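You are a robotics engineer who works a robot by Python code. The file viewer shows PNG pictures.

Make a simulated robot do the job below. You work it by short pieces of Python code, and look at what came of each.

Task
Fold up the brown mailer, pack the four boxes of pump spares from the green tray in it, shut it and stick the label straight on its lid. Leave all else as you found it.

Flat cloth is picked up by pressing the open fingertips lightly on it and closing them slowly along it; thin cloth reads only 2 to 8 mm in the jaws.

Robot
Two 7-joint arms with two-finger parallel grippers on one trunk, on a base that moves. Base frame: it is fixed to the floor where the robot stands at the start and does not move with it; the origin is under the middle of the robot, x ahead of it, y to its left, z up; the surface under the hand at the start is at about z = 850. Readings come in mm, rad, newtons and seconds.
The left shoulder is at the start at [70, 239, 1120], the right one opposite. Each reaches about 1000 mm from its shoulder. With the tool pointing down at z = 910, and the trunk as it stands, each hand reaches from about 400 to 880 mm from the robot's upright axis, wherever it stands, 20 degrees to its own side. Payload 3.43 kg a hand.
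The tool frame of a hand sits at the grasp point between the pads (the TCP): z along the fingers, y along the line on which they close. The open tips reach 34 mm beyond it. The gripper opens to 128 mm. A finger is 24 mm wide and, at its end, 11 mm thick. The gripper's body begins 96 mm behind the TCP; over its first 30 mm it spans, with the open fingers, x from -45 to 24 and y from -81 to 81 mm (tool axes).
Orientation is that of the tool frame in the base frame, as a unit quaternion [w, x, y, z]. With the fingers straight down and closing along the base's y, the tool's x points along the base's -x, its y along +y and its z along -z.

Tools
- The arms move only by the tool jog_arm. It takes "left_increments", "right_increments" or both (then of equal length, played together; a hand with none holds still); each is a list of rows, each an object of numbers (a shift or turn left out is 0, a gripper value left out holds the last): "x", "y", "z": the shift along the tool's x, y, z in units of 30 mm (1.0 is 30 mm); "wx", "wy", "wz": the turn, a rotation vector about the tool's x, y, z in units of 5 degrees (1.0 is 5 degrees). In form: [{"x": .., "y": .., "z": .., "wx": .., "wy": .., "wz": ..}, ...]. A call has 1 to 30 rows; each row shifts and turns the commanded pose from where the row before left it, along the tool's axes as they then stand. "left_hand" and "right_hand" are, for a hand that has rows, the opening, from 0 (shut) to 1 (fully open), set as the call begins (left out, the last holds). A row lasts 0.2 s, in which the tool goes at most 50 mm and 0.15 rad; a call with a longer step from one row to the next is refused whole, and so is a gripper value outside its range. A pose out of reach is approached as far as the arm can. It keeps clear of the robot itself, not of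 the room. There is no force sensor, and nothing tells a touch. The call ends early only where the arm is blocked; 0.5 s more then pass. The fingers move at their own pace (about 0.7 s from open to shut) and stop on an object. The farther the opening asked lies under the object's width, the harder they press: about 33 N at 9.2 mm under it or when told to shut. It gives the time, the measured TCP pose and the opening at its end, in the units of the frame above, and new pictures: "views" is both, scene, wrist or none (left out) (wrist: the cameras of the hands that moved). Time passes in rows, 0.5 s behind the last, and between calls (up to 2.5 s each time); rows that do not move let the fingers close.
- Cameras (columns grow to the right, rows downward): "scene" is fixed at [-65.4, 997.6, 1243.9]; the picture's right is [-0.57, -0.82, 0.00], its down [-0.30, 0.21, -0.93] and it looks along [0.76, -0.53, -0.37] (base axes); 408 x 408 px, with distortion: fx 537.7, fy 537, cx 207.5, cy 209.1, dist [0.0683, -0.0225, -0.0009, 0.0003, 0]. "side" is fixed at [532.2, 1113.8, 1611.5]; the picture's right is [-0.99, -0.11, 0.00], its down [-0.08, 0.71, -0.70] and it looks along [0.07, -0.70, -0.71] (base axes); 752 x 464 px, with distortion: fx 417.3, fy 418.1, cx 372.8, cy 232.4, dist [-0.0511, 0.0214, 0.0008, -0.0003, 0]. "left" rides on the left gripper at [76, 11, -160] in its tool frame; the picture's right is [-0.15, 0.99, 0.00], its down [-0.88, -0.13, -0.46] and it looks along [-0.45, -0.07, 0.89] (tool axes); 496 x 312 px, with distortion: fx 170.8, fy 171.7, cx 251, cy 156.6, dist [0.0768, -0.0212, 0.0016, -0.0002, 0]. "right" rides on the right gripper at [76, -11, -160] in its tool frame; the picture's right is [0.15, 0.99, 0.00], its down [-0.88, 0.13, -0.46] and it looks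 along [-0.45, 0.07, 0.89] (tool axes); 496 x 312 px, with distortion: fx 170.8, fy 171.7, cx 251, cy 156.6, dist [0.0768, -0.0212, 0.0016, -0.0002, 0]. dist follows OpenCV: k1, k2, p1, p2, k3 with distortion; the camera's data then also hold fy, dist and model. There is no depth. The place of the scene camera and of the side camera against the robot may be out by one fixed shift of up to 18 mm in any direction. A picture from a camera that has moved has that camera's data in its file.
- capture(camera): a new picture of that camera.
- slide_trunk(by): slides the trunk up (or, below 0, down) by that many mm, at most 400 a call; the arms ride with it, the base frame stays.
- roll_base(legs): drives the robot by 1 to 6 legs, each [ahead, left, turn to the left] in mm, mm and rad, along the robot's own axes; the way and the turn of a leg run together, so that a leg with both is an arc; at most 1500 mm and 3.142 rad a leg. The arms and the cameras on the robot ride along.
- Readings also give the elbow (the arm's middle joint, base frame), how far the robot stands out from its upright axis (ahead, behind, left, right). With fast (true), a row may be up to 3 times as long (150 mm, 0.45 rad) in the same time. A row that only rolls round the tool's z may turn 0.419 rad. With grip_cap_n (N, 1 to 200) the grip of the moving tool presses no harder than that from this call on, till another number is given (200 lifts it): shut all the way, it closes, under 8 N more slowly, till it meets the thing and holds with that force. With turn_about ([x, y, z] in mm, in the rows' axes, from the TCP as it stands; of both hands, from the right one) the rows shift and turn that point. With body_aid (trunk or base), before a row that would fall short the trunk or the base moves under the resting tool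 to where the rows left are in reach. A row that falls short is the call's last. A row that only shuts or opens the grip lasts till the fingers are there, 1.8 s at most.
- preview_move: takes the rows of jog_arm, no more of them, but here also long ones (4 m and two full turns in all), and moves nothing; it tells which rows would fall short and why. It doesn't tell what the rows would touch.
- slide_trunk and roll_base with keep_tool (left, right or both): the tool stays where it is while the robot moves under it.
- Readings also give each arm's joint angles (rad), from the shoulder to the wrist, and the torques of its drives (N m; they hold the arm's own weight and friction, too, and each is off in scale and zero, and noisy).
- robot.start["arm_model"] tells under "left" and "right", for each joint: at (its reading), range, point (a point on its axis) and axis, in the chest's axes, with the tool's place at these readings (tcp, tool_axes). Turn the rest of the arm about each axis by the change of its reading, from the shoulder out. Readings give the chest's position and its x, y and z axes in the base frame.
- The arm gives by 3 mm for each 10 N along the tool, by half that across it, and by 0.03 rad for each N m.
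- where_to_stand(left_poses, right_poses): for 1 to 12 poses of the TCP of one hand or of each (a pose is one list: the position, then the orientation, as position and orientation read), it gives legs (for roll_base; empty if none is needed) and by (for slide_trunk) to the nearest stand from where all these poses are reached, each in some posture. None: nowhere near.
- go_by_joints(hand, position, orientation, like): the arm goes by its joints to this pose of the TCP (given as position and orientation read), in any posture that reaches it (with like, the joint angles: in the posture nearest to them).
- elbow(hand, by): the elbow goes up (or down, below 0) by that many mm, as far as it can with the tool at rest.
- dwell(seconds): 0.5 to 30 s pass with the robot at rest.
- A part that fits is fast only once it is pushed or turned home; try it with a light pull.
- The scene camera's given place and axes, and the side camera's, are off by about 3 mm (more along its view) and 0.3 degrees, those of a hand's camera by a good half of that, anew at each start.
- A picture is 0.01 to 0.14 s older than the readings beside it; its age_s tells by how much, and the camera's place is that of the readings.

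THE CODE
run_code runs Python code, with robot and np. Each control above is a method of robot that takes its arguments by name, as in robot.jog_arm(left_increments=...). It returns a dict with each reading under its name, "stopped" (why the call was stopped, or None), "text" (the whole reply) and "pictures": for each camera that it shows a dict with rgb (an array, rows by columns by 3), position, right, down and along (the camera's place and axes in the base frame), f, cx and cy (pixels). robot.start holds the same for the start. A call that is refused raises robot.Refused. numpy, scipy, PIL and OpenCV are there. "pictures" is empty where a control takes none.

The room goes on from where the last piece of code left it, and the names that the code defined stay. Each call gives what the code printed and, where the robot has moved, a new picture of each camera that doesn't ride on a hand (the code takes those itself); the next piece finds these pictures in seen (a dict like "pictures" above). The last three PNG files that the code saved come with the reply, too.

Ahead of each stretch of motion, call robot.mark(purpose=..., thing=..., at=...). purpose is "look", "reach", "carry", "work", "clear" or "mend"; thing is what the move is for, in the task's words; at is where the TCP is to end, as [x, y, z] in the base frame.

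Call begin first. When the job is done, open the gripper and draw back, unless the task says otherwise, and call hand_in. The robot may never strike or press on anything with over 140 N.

Request:
begin()

```text
The code runs in /workdir/runs/start0.
t: 0.0
left_position: [395.0, 518.3, 1086.4]
left_orientation: [-0.001, 0.0, 1.0, 0.0]
left_grip_width: 127.8
left_joint angles: [0.145, 1.923, 0.15, 2.014, 2.014, -1.677, 0.469]
left_joint torques: [7.48, 22.1, 8.45, -2.59, 0.5, 0.14, 0.23]
left_elbow: [82.0, 640.6, 1274.5]
right_position: [690.0, 97.4, 1082.9]
right_orientation: [-0.001, 0.0, 1.0, -0.001]
right_grip_width: 127.9
right_joint angles: [1.838, -0.119, -1.445, 0.82, -1.438, 1.815, -2.168]
right_joint torques: [23.51, 4.53, 6.16, -2.36, 0.03, -0.29, 0.1]
right_elbow: [475.3, -155.1, 1235.2]
trunk travel left (down, up): [-600.0, 340.0]
robot x, y, heading: [3.7, -0.2, -0.001]
stands out: [744.0, 299.0, 726.0, 303.0]
chest position: [3.3, 2.2, 1120.3]
chest axes: [[1.0, 0.0, -0.0035], [0.0, 1.0, -0.0025], [0.0035, 0.0025, 1.0]]
at 0 s; pictures: scene, side
```

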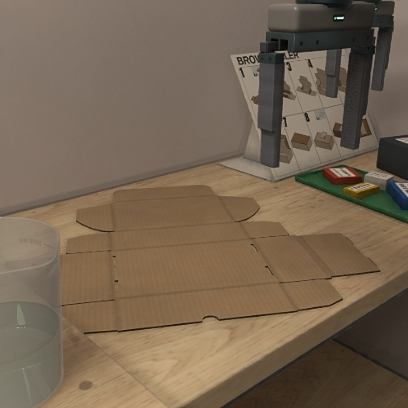

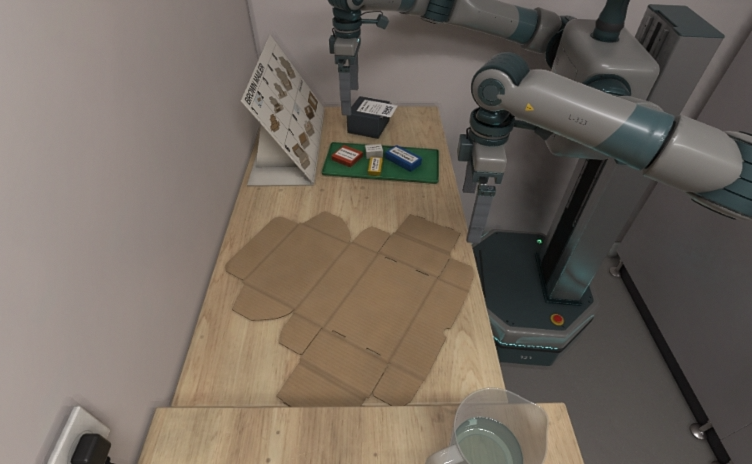

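```python
import cv2, os, json
from PIL import Image
print(os.getcwd())
st=robot.start
print(st.keys())
for k in st:
    if k not in('pictures','text'): print(k, st[k])
P={}
for c in ['scene','side','left','right']:
    r=robot.capture(camera=c)
    p=r['pictures'][c]; P[c]=p
    print(c,{k:v for k,v in p.items() if k!='rgb'})
def save(img,name,s=1,crop=None):
    if crop is not None:
        img=img[crop[1]:crop[3],crop[0]:crop[2]]
    if s!=1: img=cv2.resize(img,None,fx=s,fy=s,interpolation=cv2.INTER_CUBIC)
    Image.fromarray(np.ascontiguousarray(img).astype(np.uint8)).save(name)
save(P['left']['rgb'],'l.png',3)
save(P['right']['rgb'],'r.png',3)
save(P['side']['rgb'],'s.png',2)
```

```text
/workdir/runs/start0
dict_keys(['stopped', 'text', 't', 'left_position', 'left_orientation', 'left_grip_width', 'left_joint angles', 'left_joint torques', 'left_elbow', 'right_position', 'right_orientation', 'right_grip_width', 'right_joint angles', 'right_joint torques', 'right_elbow', 'trunk travel left (down, up)', 'robot x, y, heading', 'stands out', 'chest position', 'chest axes', 'pictures', 'arm_model'])
stopped None
t 0.0
left_position [395.0, 518.3, 1086.4]
left_orientation [-0.001, 0.0, 1.0, 0.0]
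left_grip_width 127.8
left_joint angles [0.145, 1.923, 0.15, 2.014, 2.014, -1.677, 0.469]
left_joint torques [7.48, 22.1, 8.45, -2.59, 0.5, 0.14, 0.23]
left_elbow [82.0, 640.6, 1274.5]
right_position [690.0, 97.4, 1082.9]
right_orientation [-0.001, 0.0, 1.0, -0.001]
right_grip_width 127.9
right_joint angles [1.838, -0.119, -1.445, 0.82, -1.438, 1.815, -2.168]
right_joint torques [23.51, 4.53, 6.16, -2.36, 0.03, -0.29, 0.1]
right_elbow [475.3, -155.1, 1235.2]
trunk travel left (down, up) [-600.0, 340.0]
robot x, y, heading [3.7, -0.2, -0.001]
stands out [744.0, 299.0, 726.0, 303.0]
chest position [3.3, 2.2, 1120.3]
chest axes [[1.0, 0.0, -0.0035], [0.0, 1.0, -0.0025], [0.0035, 0.0025, 1.0]]
arm_model {'left': {'at': [0.14504, 1.92335, 0.14975, 2.01481, 2.01498, -1.67691, 0.46932], 'range': [[-1.15192, 2.96706], [-0.40143, 2.56563], [-2.56563, 2.56563], [0.03491, 2.51327], [-2.86234, 2.86234], [-2.00713, 2.00713], [-3.00197, 3.00197]], 'point': [[66.1, 160.5, 1.0], [66.1, 236.7, 1.2], [59.5, 357.2, 45.4], [75.4, 636.7, 157.8], [182.8, 615.1, 183.7], [385.7, 512.1, 208.7], [386.0, 512.3, 153.7]], 'axis': [[0.0, -1.0, -0.0025], [0.989, -0.0004, 0.1479], [0.0511, -0.9377, -0.3438], [0.2848, 0.3436, -0.8949], [-0.8863, 0.45, -0.1093], [-0.4521, -0.892, -0.0063], [-0.006, -0.004, 1.0]], 'slides': [False, False, False, False, False, False, False], 'tcp': [387.1, 513.1, -27.3], 'tool_axes': [[-1.0, -0.0003, -0.006], [-0.0003, 1.0, 0.004], [0.006, 0.004, -1.0]]}, 'right': {'at': [1.83766, -0.11921, -1.44443, 0.81996, -1.43798, 1.81549, -2.16857], 'range': [[-1.15192, 2.96706], [-0.40143, 2.56563], [-2.56563, 2.56563], [0.03491, 2.51327], [-2.86234, 2.86234], [-2.00713, 2.00713], [-3.00197, 3.00197]], 'point': [[66.1, -166.1, 0.2], [66.1, -242.2, 0.0], [189.1, -227.0, 34.1], [471.2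, -159.4, 116.7], [556.0, -92.3, 147.8], [680.8, 91.0, 204.7], [681.1, 91.2, 149.7]], 'axis': [[0.0, -1.0, -0.0025], [0.267, 0.0024, -0.9637], [0.9568, 0.1183, 0.2654], [-0.2505, -0.1275, 0.9597], [0.5451, 0.8006, 0.2487], [-0.8262, 0.5634, -0.0027], [0.006, 0.004, -1.0]], 'slides': [False, False, False, False, False, False, False], 'tcp': [682.2, 91.9, -31.3], 'tool_axes': [[-1.0, 0.0007, -0.006], [0.0007, 1.0, 0.004], [0.006, 0.004, -1.0]]}}
scene {'position': array([ -65.4,  997.6, 1243.9]), 'right': array([-0.5702, -0.8215,  0.    ]), 'down': array([-0.3039,  0.2109, -0.9291]), 'along': array([ 0.7632, -0.5298, -0.3699]), 'f': 537.7, 'cx': 207.5, 'cy': 209.1, 'fy': 537.0, 'dist': array([ 0.0683, -0.0225, -0.0009,  0.0003,  0.    ]), 'model': 'radial', 'age_s': 0.036}
side {'position': array([ 532.2, 1113.8, 1611.5]), 'right': array([-0.9944, -0.1056,  0.    ]), 'down': array([-0.0755,  0.7105, -0.6997]), 'along': array([ 0.0739, -0.6958, -0.7145]), 'f': 417.3, 'cx': 372.8, 'cy': 232.4, 'fy': 418.1, 'dist': array([-0.0511,  0.0214,  0.0008, -0.0003,  0.    ]), 'model': 'radial', 'age_s': 0.046}
left {'position': array([ 318.5,  528.7, 1244.5]), 'right': array([ 0.1453,  0.9894, -0.0023]), 'down': array([ 0.881 , -0.1283,  0.4552]), 'along': array([ 0.4501, -0.0682, -0.8904]), 'f': 170.8, 'cx': 251.0, 'cy': 156.6, 'fy': 171.7, 'dist': array([ 0.0768, -0.0212,  0.0016, -0.0002,  0.    ]), 'model': 'radial', 'age_s': 0.024}
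right {'position': array([ 614.6,   86.9, 1241.5]), 'right': array([-0.146 ,  0.9893, -0.0016]), 'down': array([0.8813, 0.1308, 0.454 ]), 'along': array([ 0.4494,  0.0649, -0.8909]), 'f': 170.8, 'cx': 251.0, 'cy': 156.6, 'fy': 171.7, 'dist': array([ 0.0768, -0.0212,  0.0016, -0.0002,  0.    ]), 'model': 'radial', 'age_s': 0.046}
at 0 s; pictures: l.png, r.png, s.png
```

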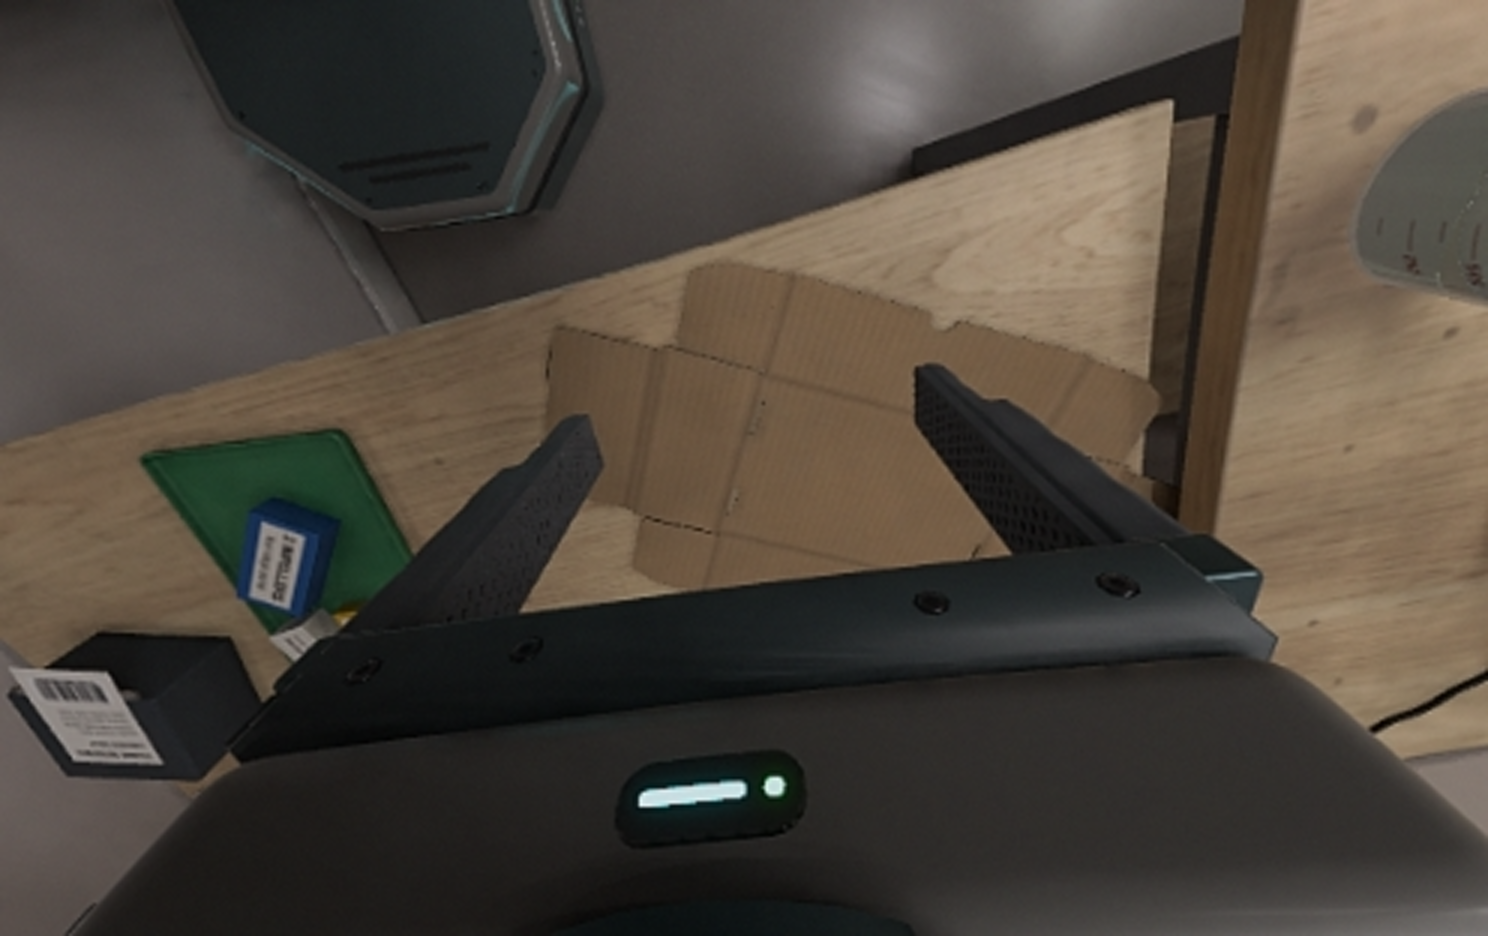

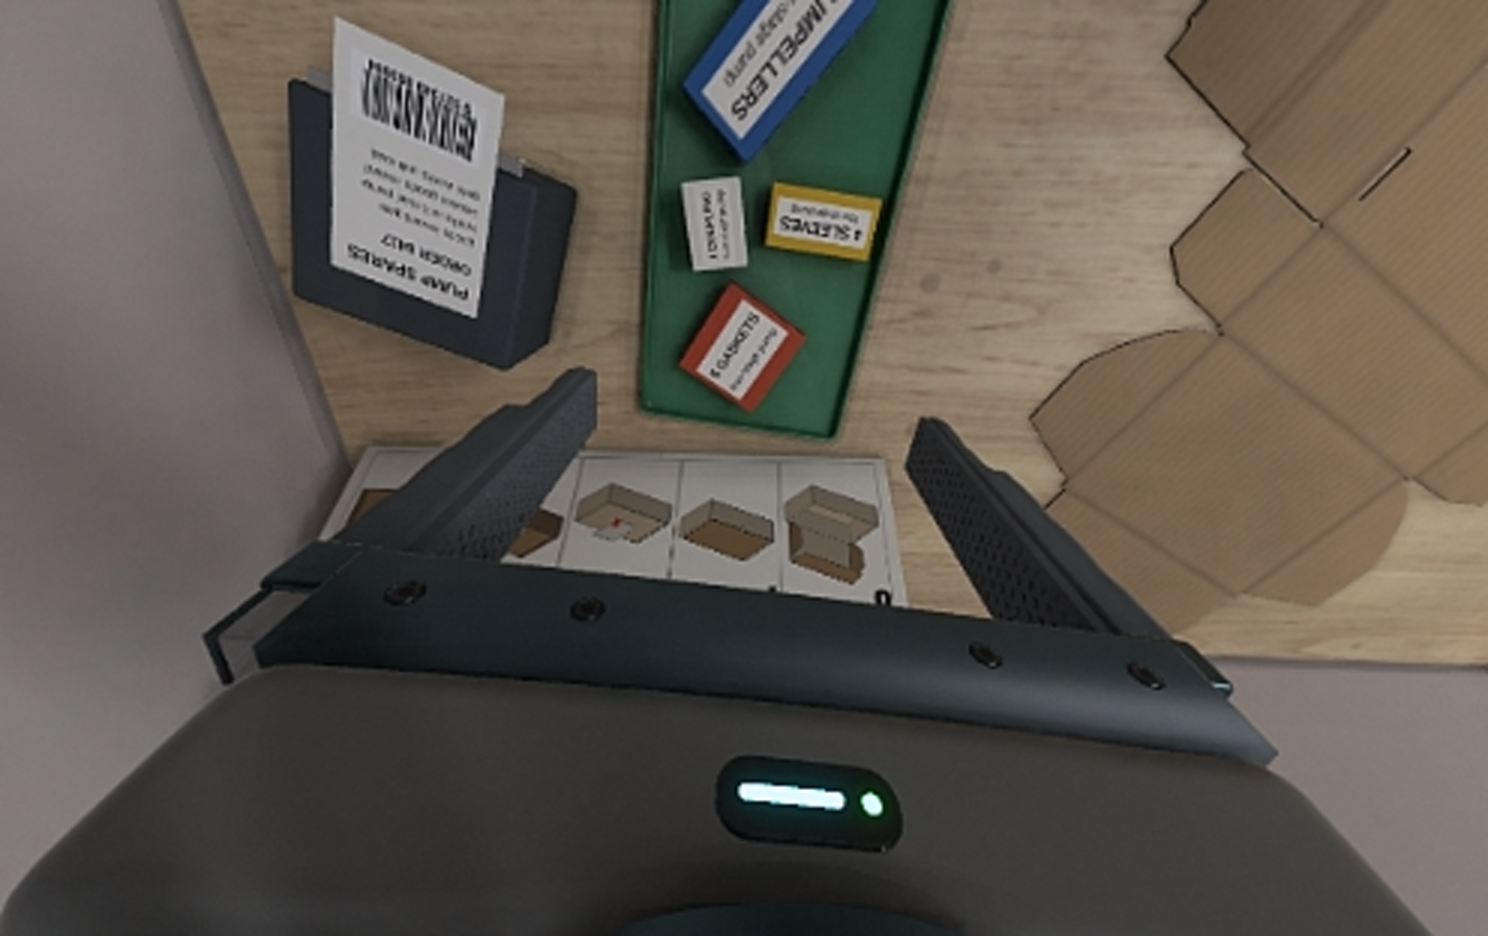

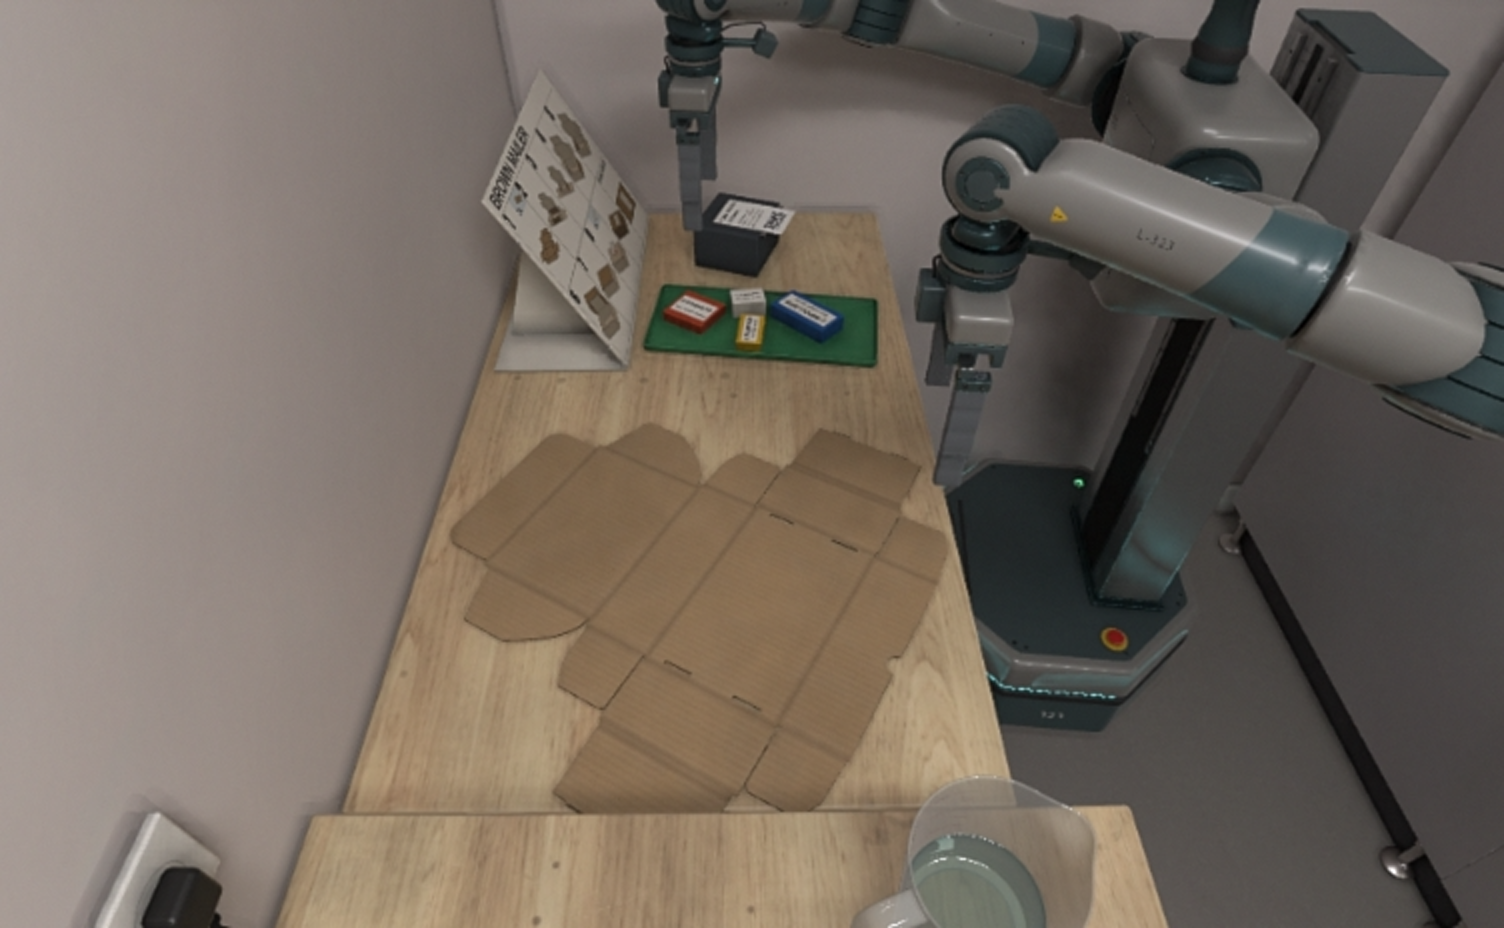

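```python
def K_of(p): return np.array([[p['f'],0,p['cx']],[0,p['fy'],p['cy']],[0,0,1.]])
def Rc(p): return np.array([p['right'],p['down'],p['along']],float)
def proj(p,X):
    X=np.atleast_2d(np.asarray(X,float)); c=(X-p['position'])@Rc(p).T
    x=c[:,0]/c[:,2]; y=c[:,1]/c[:,2]; k1,k2,p1,p2,k3=p['dist']; r2=x*x+y*y
    r2c=np.minimum(r2,3.5)
    d=1+k1*r2c+k2*r2c**2+k3*r2c**3
    xd=x*d+2*p1*x*y+p2*(r2+2*x*x); yd=y*d+p1*(r2+2*y*y)+2*p2*x*y
    uv=np.stack([p['f']*xd+p['cx'],p['fy']*yd+p['cy']],1)
    uv[c[:,2]<=1]=-1e4
    return uv
def ray(p,uv):
    uv=np.atleast_2d(np.asarray(uv,float))
    n=cv2.undistortPointsIter(uv.reshape(-1,1,2),K_of(p),np.array(p['dist'],float),None,None,(cv2.TERM_CRITERIA_COUNT+cv2.TERM_CRITERIA_EPS,60,1e-9)).reshape(-1,2)
    d=np.c_[n,np.ones(len(n))]@Rc(p); return d/np.linalg.norm(d,axis=1)[:,None]
def onz(p,uv,z):
    d=ray(p,uv); t=(z-p['position'][2])/d[:,2]; return p['position']+d*t[:,None]
def tri(obs):
    A=np.zeros((3,3));b=np.zeros(3)
    for p,uv in obs:
        d=ray(p,uv)[0]; M=np.eye(3)-np.outer(d,d); A+=M; b+=M@p['position']
    X=np.linalg.solve(A,b)
    return X,[np.round(proj(p,X)[0]-uv,1) for p,uv in obs]
def ortho(p,z,xr=(300,950),yr=(-250,850),s=1.3,grid=50):
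    # picture: up = +x, left = +y
    H=int((xr[1]-xr[0])*s);W=int((yr[1]-yr[0])*s)
    xs=xr[1]-np.arange(H)/s; ys=yr[1]-np.arange(W)/s
    Xg,Yg=np.meshgrid(xs,ys,indexing='ij')
    uv=proj(p,np.stack([Xg.ravel(),Yg.ravel(),np.full(Xg.size,z)],1)).astype(np.float32)
    im=cv2.remap(p['rgb'],uv[:,0].reshape(H,W),uv[:,1].reshape(H,W),cv2.INTER_CUBIC)
    im=im.copy()
    if grid:
        for x in range(int(np.ceil(xr[0]/grid)*grid),int(xr[1]),grid):
            r=int((xr[1]-x)*s); cv2.putText(im,str(x),(2,r),0,0.4,(255,255,0),1)
            for y in range(int(np.ceil(yr[0]/grid)*grid),int(yr[1]),grid):
                c=int((yr[1]-y)*s); cv2.drawMarker(im,(c,r),(0,255,255),cv2.MARKER_CROSS,5,1)
        for y in range(int(np.ceil(yr[0]/grid)*grid),int(yr[1]),grid):
            cv2.putText(im,str(y),(int((yr[1]-y)*s)-10,10),0,0.4,(255,255,0),1)
    return im
def avgcap(c,n=6):
    ps=[robot.capture(camera=c)['pictures'][c] for i in range(n)]
    p=dict(ps[-1]); p['rgb']=np.clip(np.mean([q['rgb'].astype(float) for q in ps],0)+.5,0,255).astype(np.uint8); return p
for c in P: P[c]=avgcap(c)
P0=dict(P)
save(ortho(P['side'],850),'a.png')
save(ortho(P['left'],850),'b.png')
save(ortho(P['right'],850),'c.png')
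print(robot.capture(camera='side')['t'])
```

```text
Traceback (most recent call last):
  File "code2", line 49, in <module>
    print(robot.capture(camera='side')['t'])
          ~~~~~~~~~~~~~~~~~~~~~~~~~~~~^^^^^
KeyError: 't'
at 0 s; pictures: a.png, b.png, c.png
```

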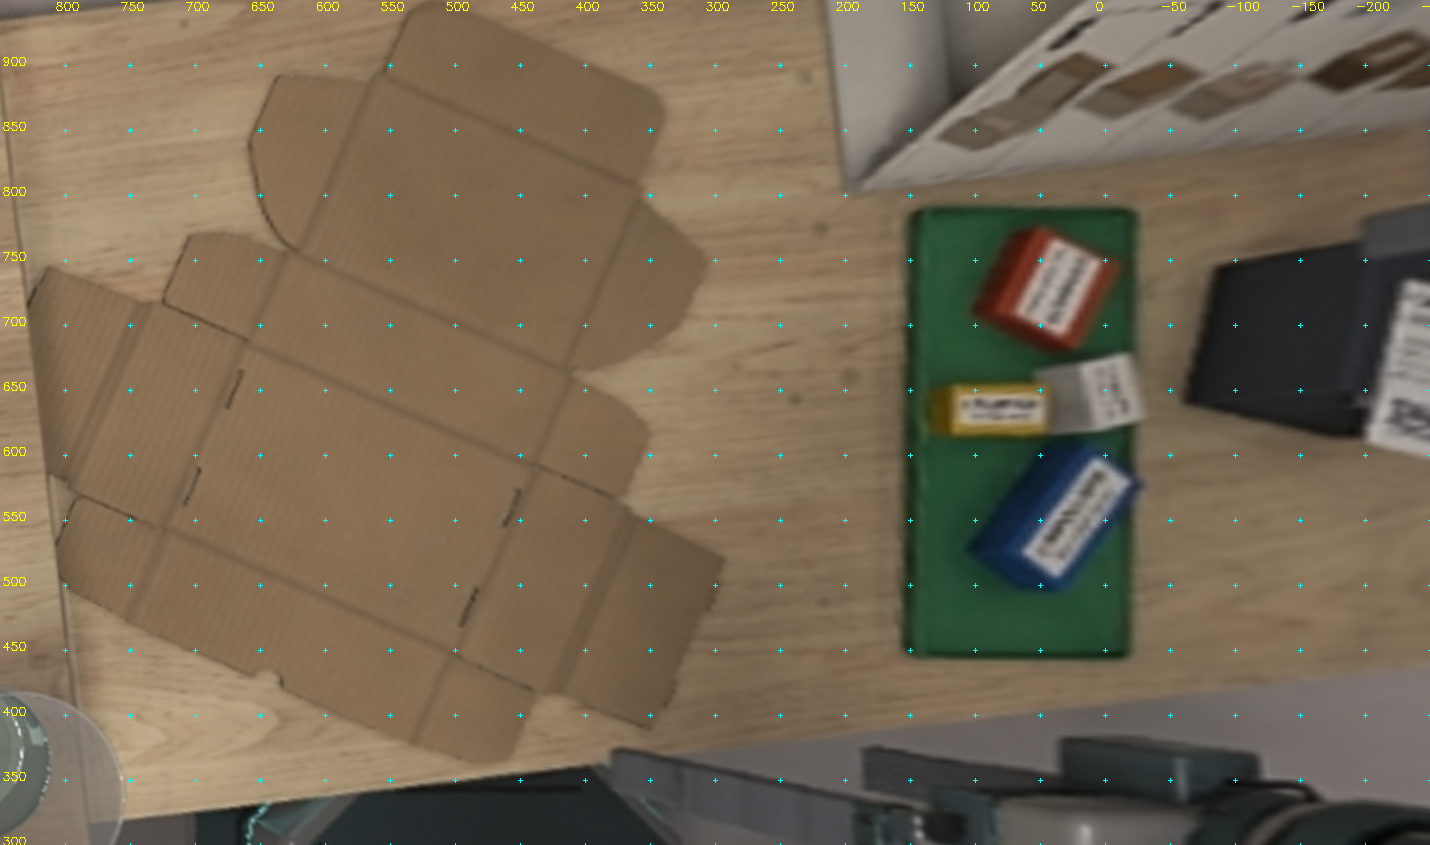

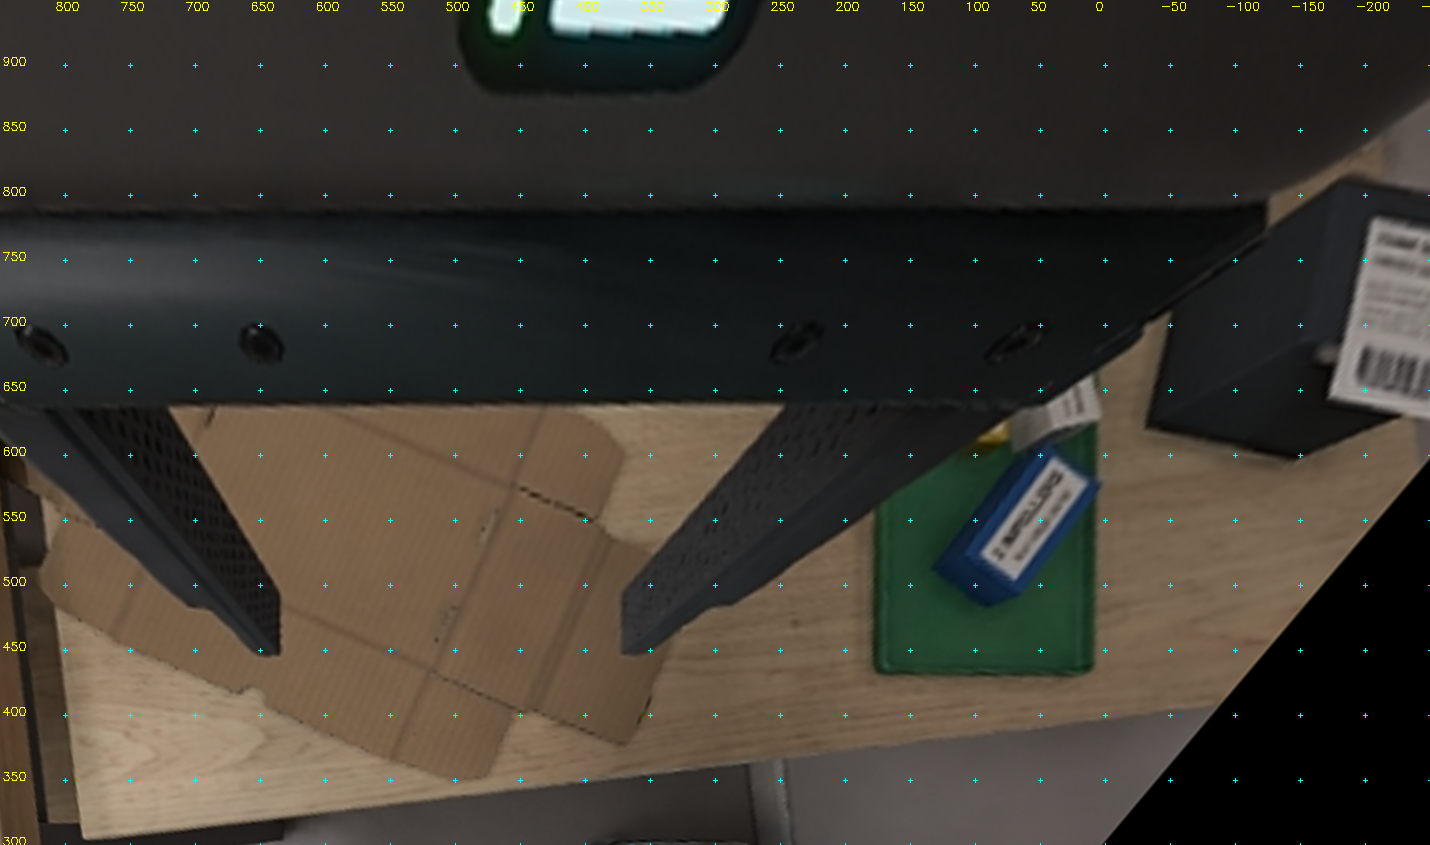

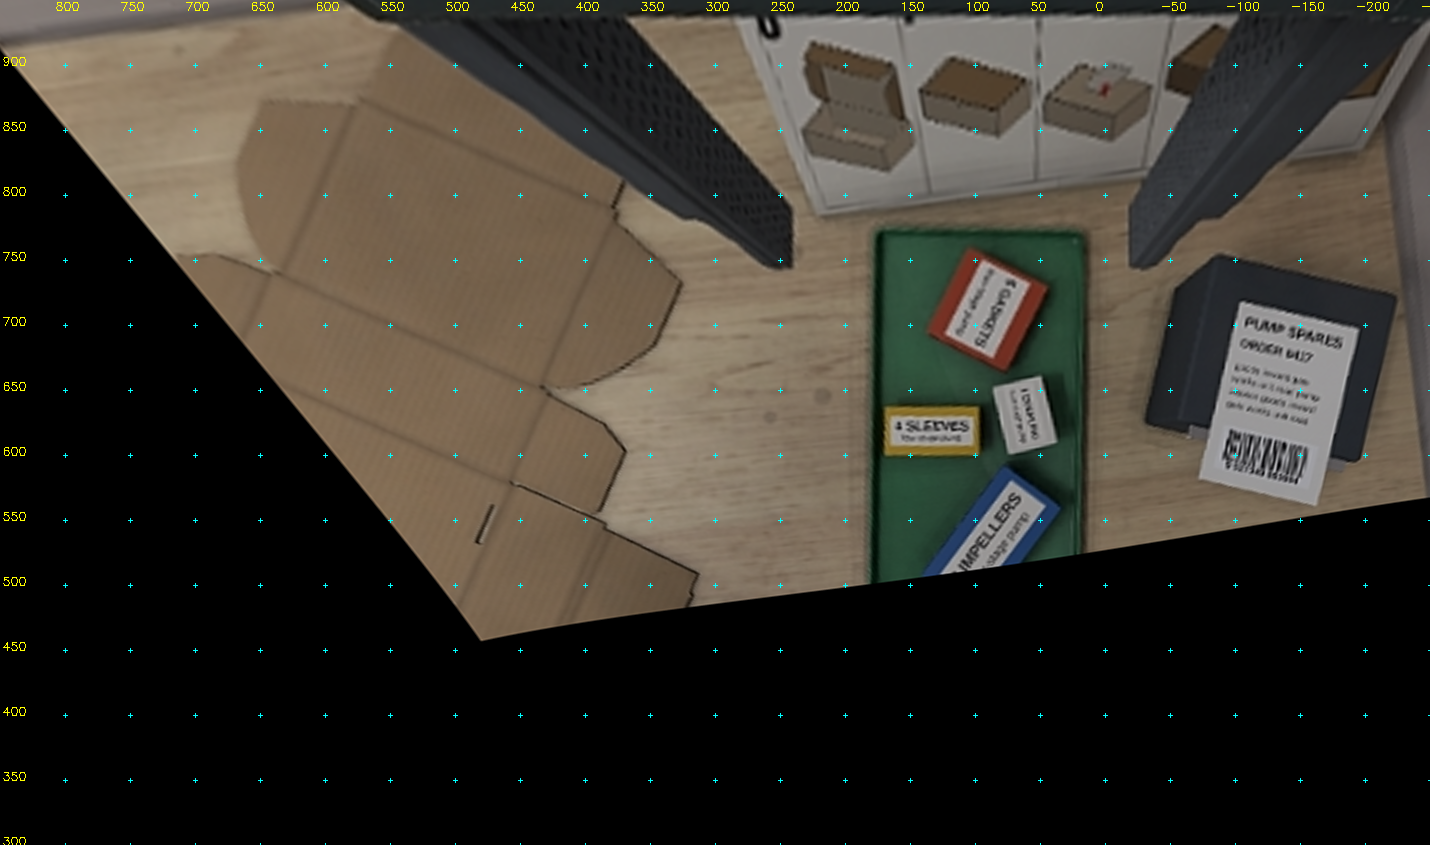

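```python
for c in ['scene','side']: P[c]=avgcap(c,16)
P0=dict(P)
save(P['scene']['rgb'],'a.png',6,(210,30,408,200))
im=P['side']['rgb']
src=np.float32([[241.3,101.5],[271.5,35],[324,110],[313.5,183]])
dst=np.float32([[0,0],[1400,0],[1400,900],[0,900]])
save(cv2.warpPerspective(im,cv2.getPerspectiveTransform(src,dst),(1400,900),flags=cv2.INTER_CUBIC),'b.png')
save(P['scene']['rgb'],'c.png',3.5)
```

```text
at 0 s; pictures: a.png, b.png, c.png
```

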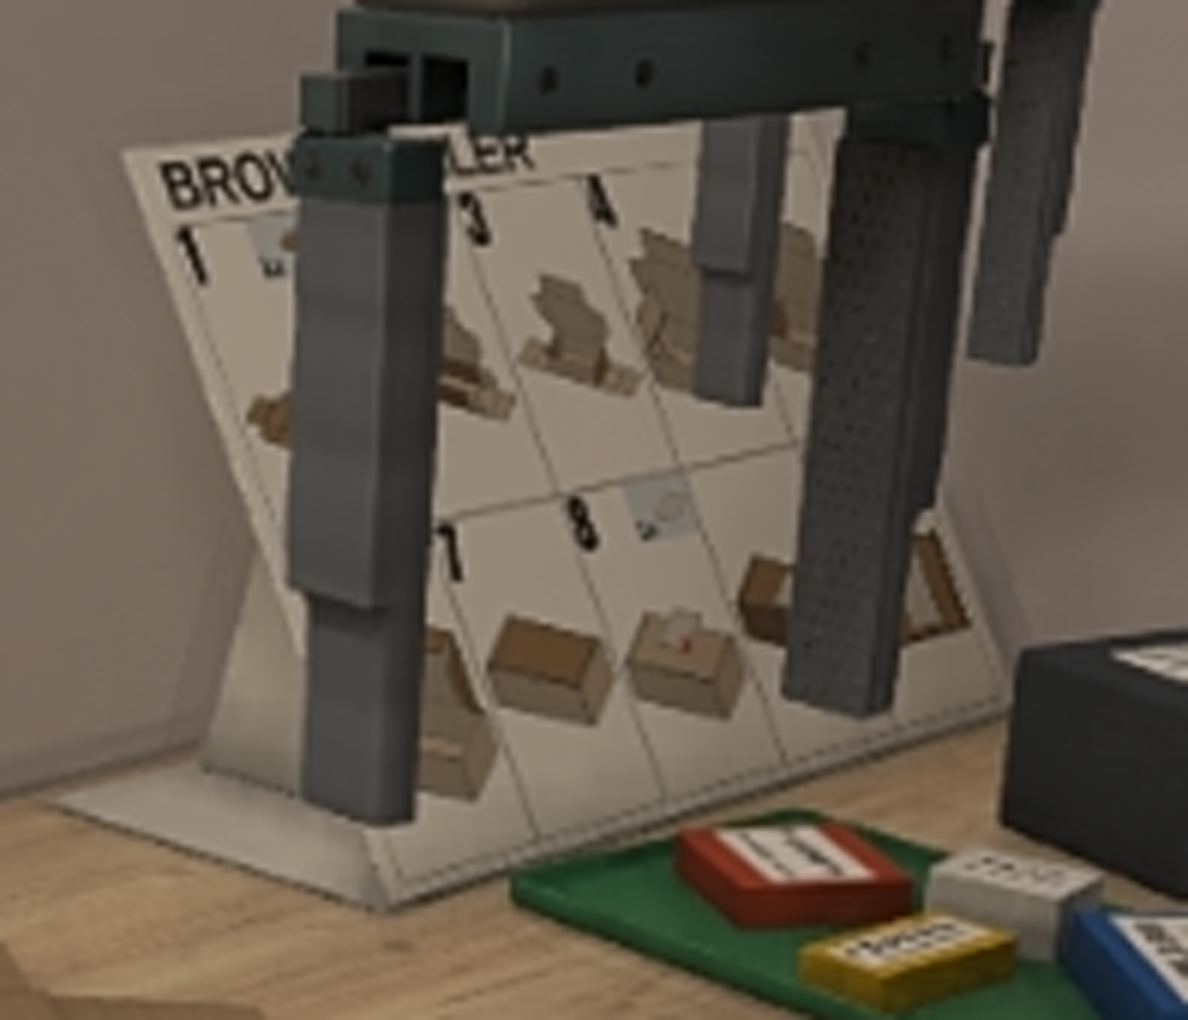

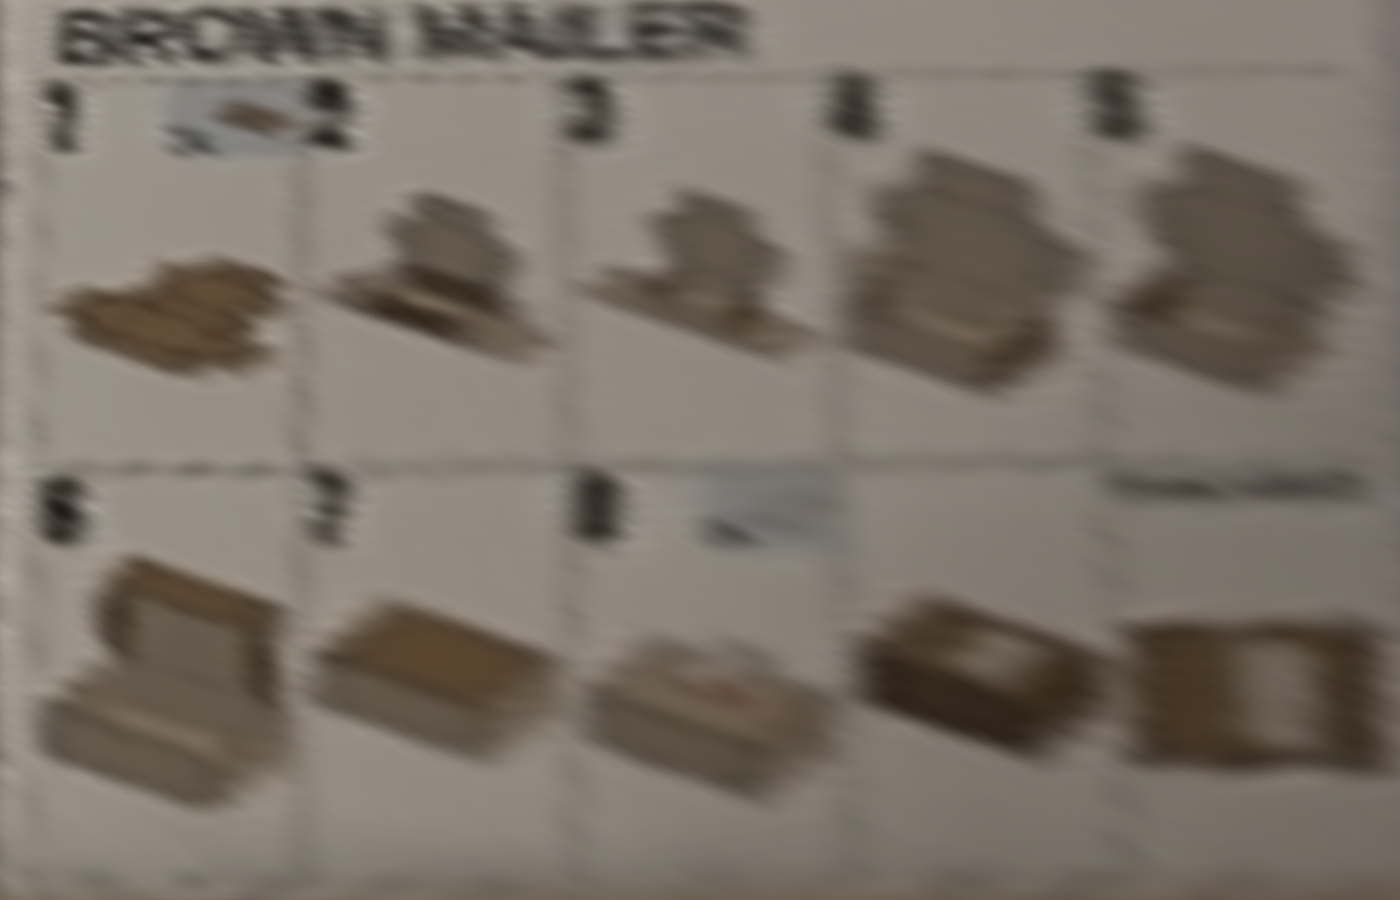

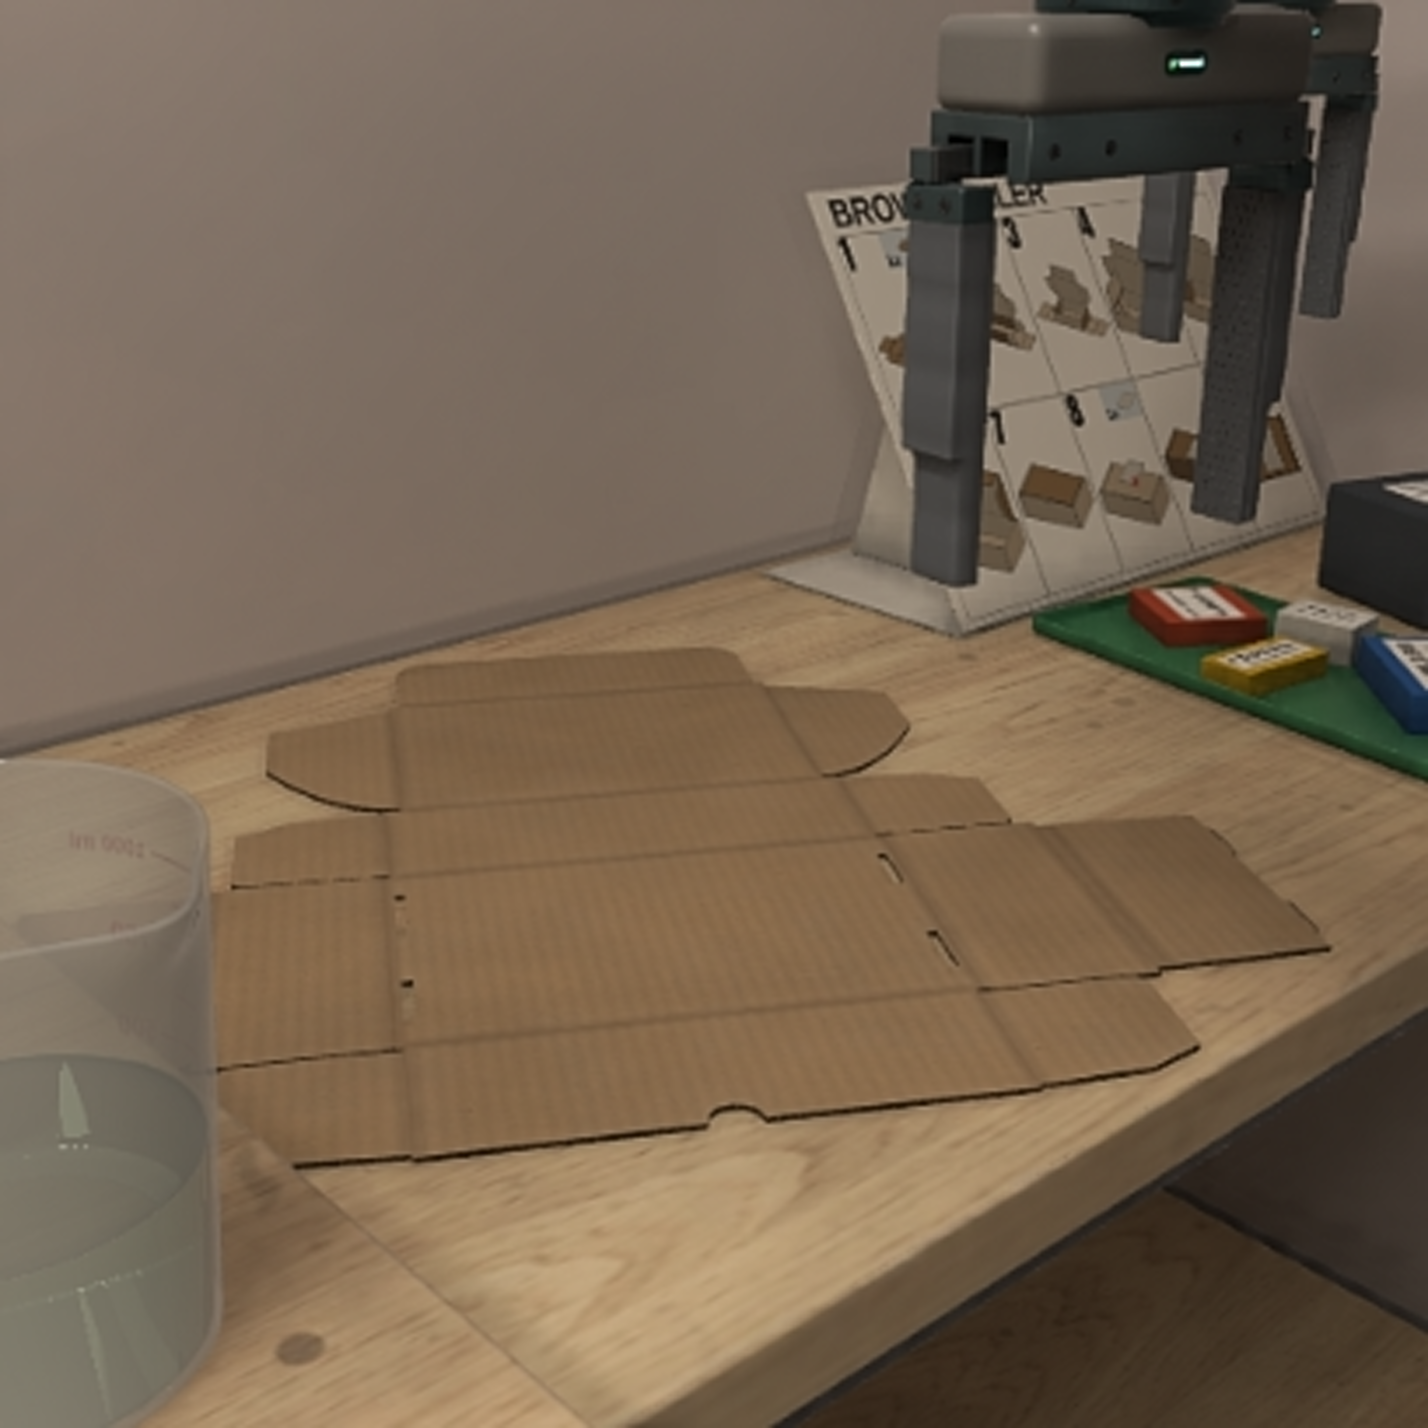

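```python
def zoom(p,crop,s,name=None,step=10,pts=None,lines=None,gain=1.0):
    im=p['rgb'] if isinstance(p,dict) else p
    x0,y0,x1,y1=crop
    z=cv2.resize(im[y0:y1,x0:x1],None,fx=s,fy=s,interpolation=cv2.INTER_CUBIC)
    z=np.clip(z.astype(float)*gain,0,255).astype(np.uint8).copy()
    f=lambda u,v:(int(round((u-x0+.5)*s-.5)),int(round((v-y0+.5)*s-.5)))
    if step:
        for u in range((x0//step+1)*step,x1,step):
            cv2.putText(z,str(u),(f(u,0)[0]-10,10),0,0.35,(255,255,0),1)
            for v in range((y0//step+1)*step,y1,step): cv2.circle(z,f(u,v),1,(0,255,255),-1)
        for v in range((y0//step+1)*step,y1,step): cv2.putText(z,str(v),(0,f(0,v)[1]+4),0,0.35,(255,255,0),1)
    if pts is not None:
        for q in pts: cv2.circle(z,f(*q),4,(255,0,0),1)
    if lines is not None:
        for ln in lines:
            col=(0,255,0)
            if isinstance(ln,tuple): ln,col=ln
            for a,b in zip(ln[:-1],ln[1:]):
                if min(a.min(),b.min())>-5000: cv2.line(z,f(*a),f(*b),col,1,cv2.LINE_AA)
    if name: Image.fromarray(z).save(name)
    return z
zoom(P['side'],(215,200,485,415),5.5,'a.png',step=0,gain=1.3)
zoom(P['scene'],(50,175,390,345),4.5,'b.png',step=0,gain=1.3)
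zoom(P['left'],(170,70,410,205),6,'c.png',step=0,gain=1.3)
```

```text
at 0 s; pictures: a.png, b.png, c.png
```

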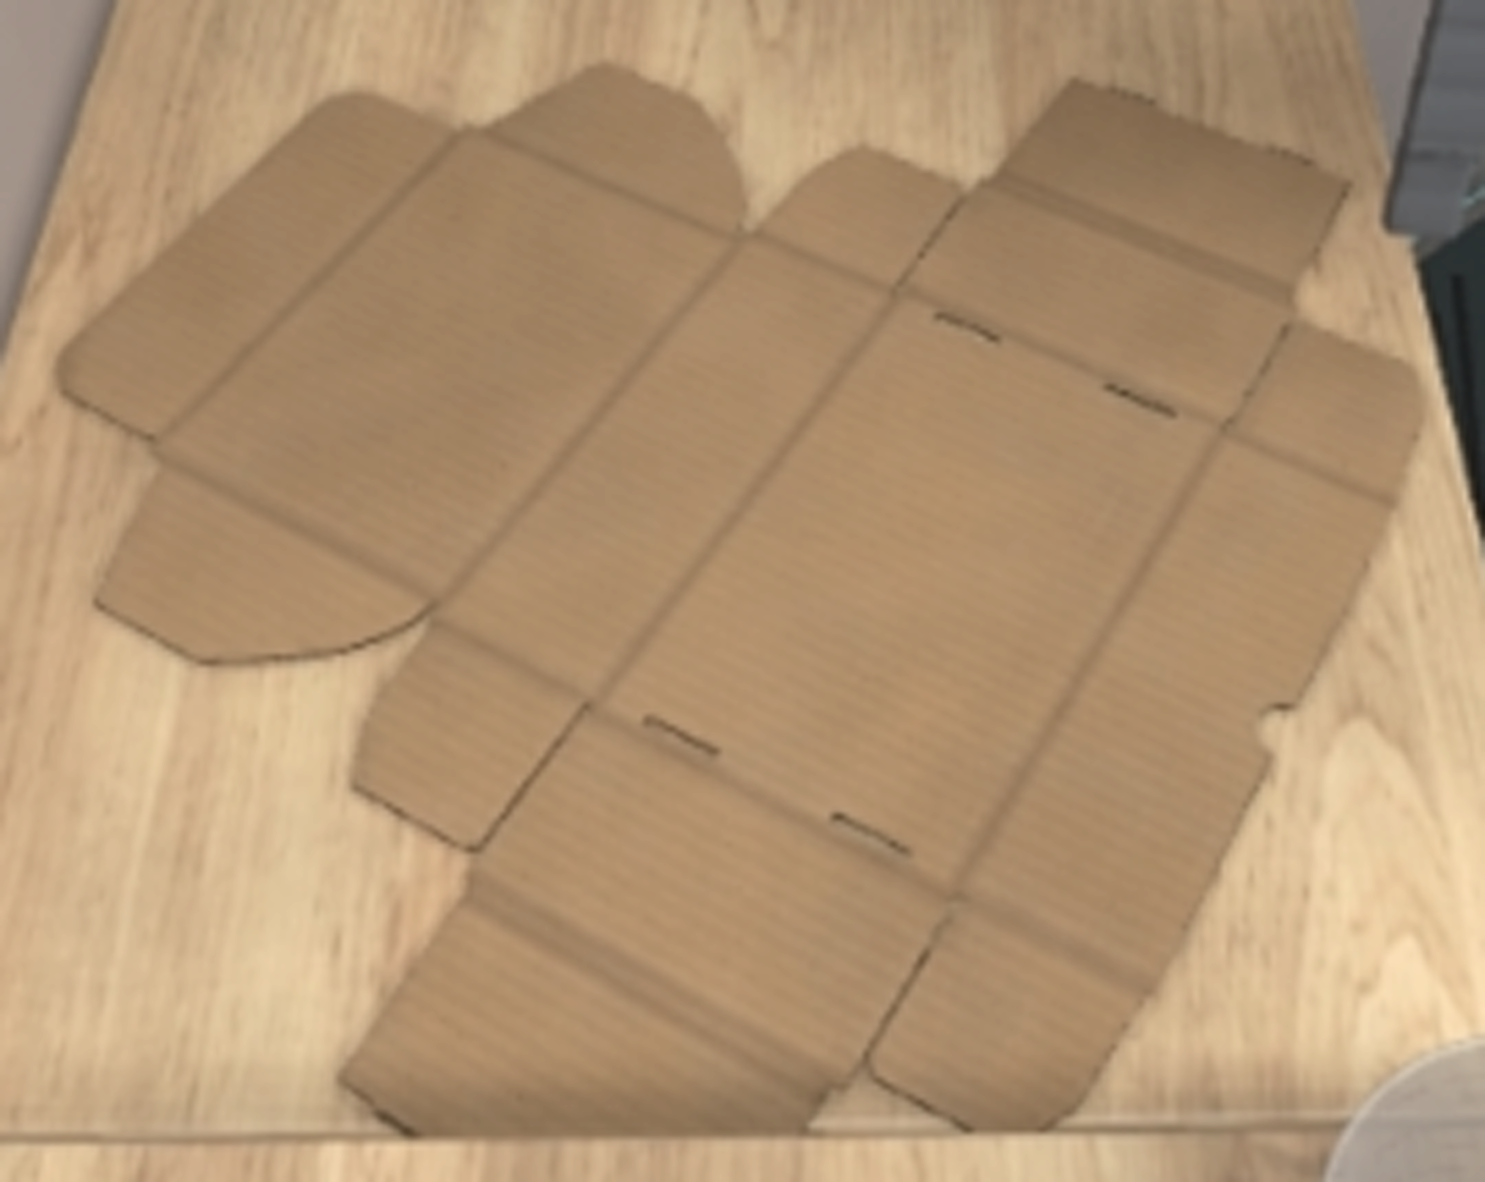

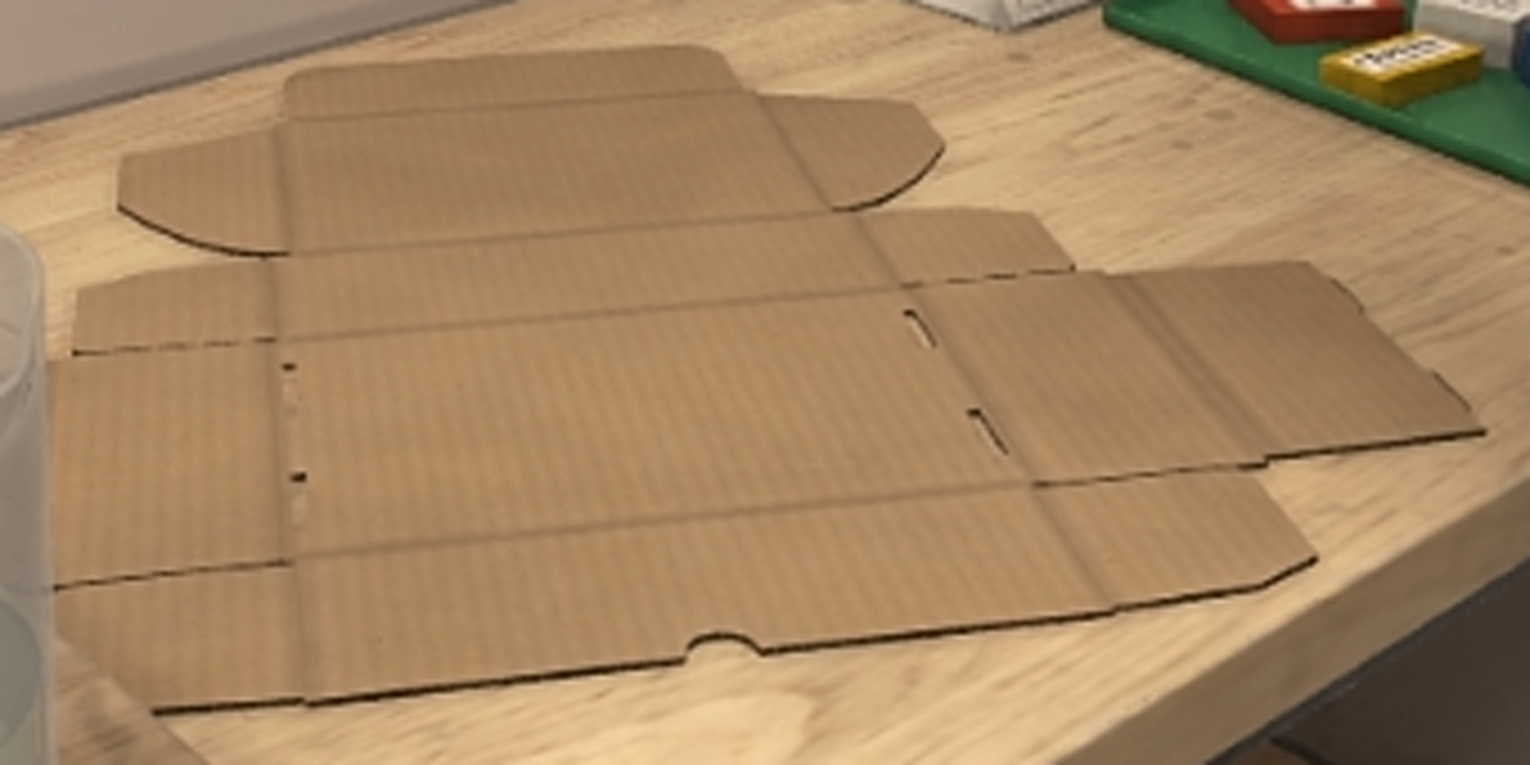

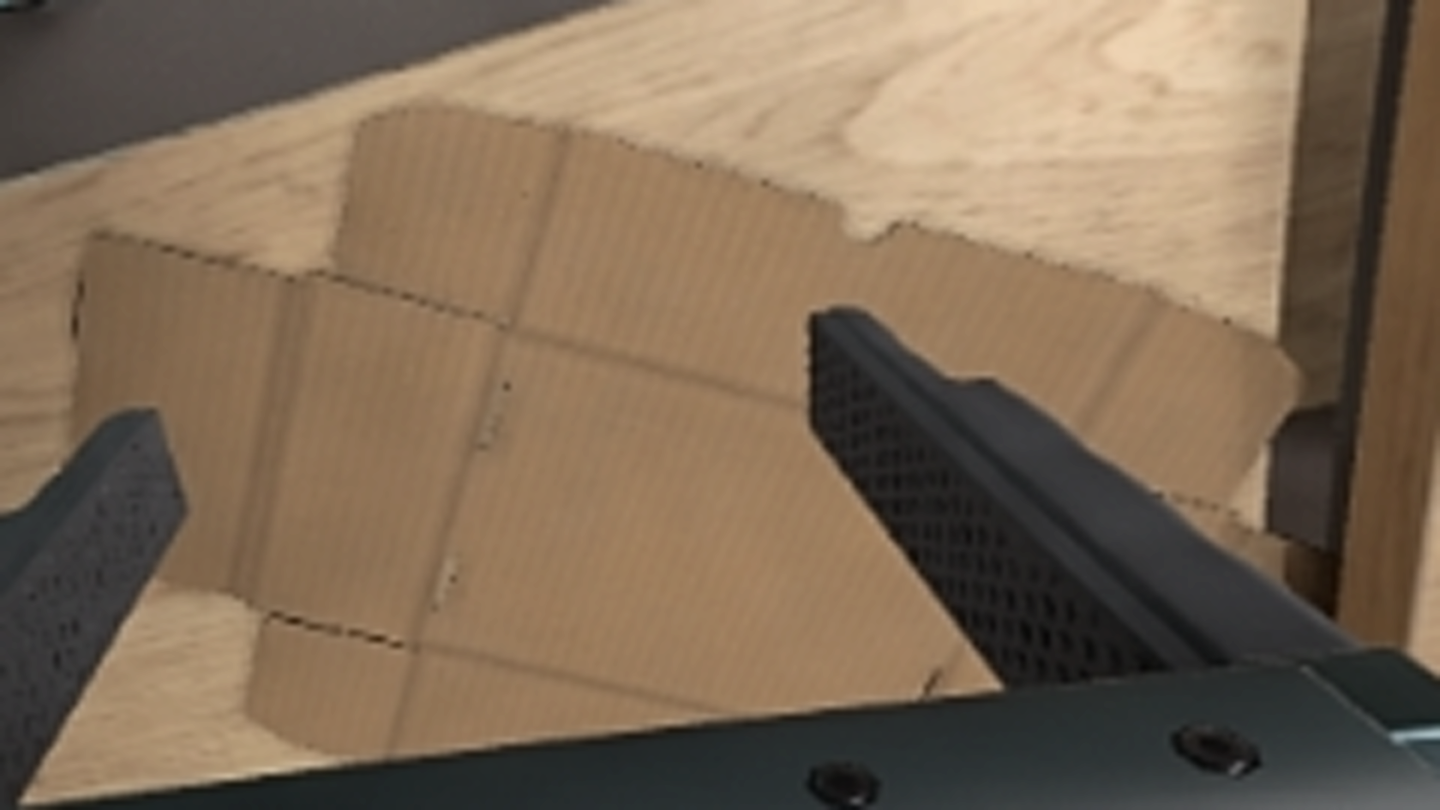

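```python
zoom(P['right'],(330,0,496,225),6,'a.png',step=0,gain=1.3)
zoom(P['side'],(315,30,520,260),6,'b.png',step=0,gain=1.3)
zoom(P['scene'],(210,0,408,230),6,'c.png',step=0,gain=1.3)
```

```text
at 0 s; pictures: a.png, b.png, c.png
```

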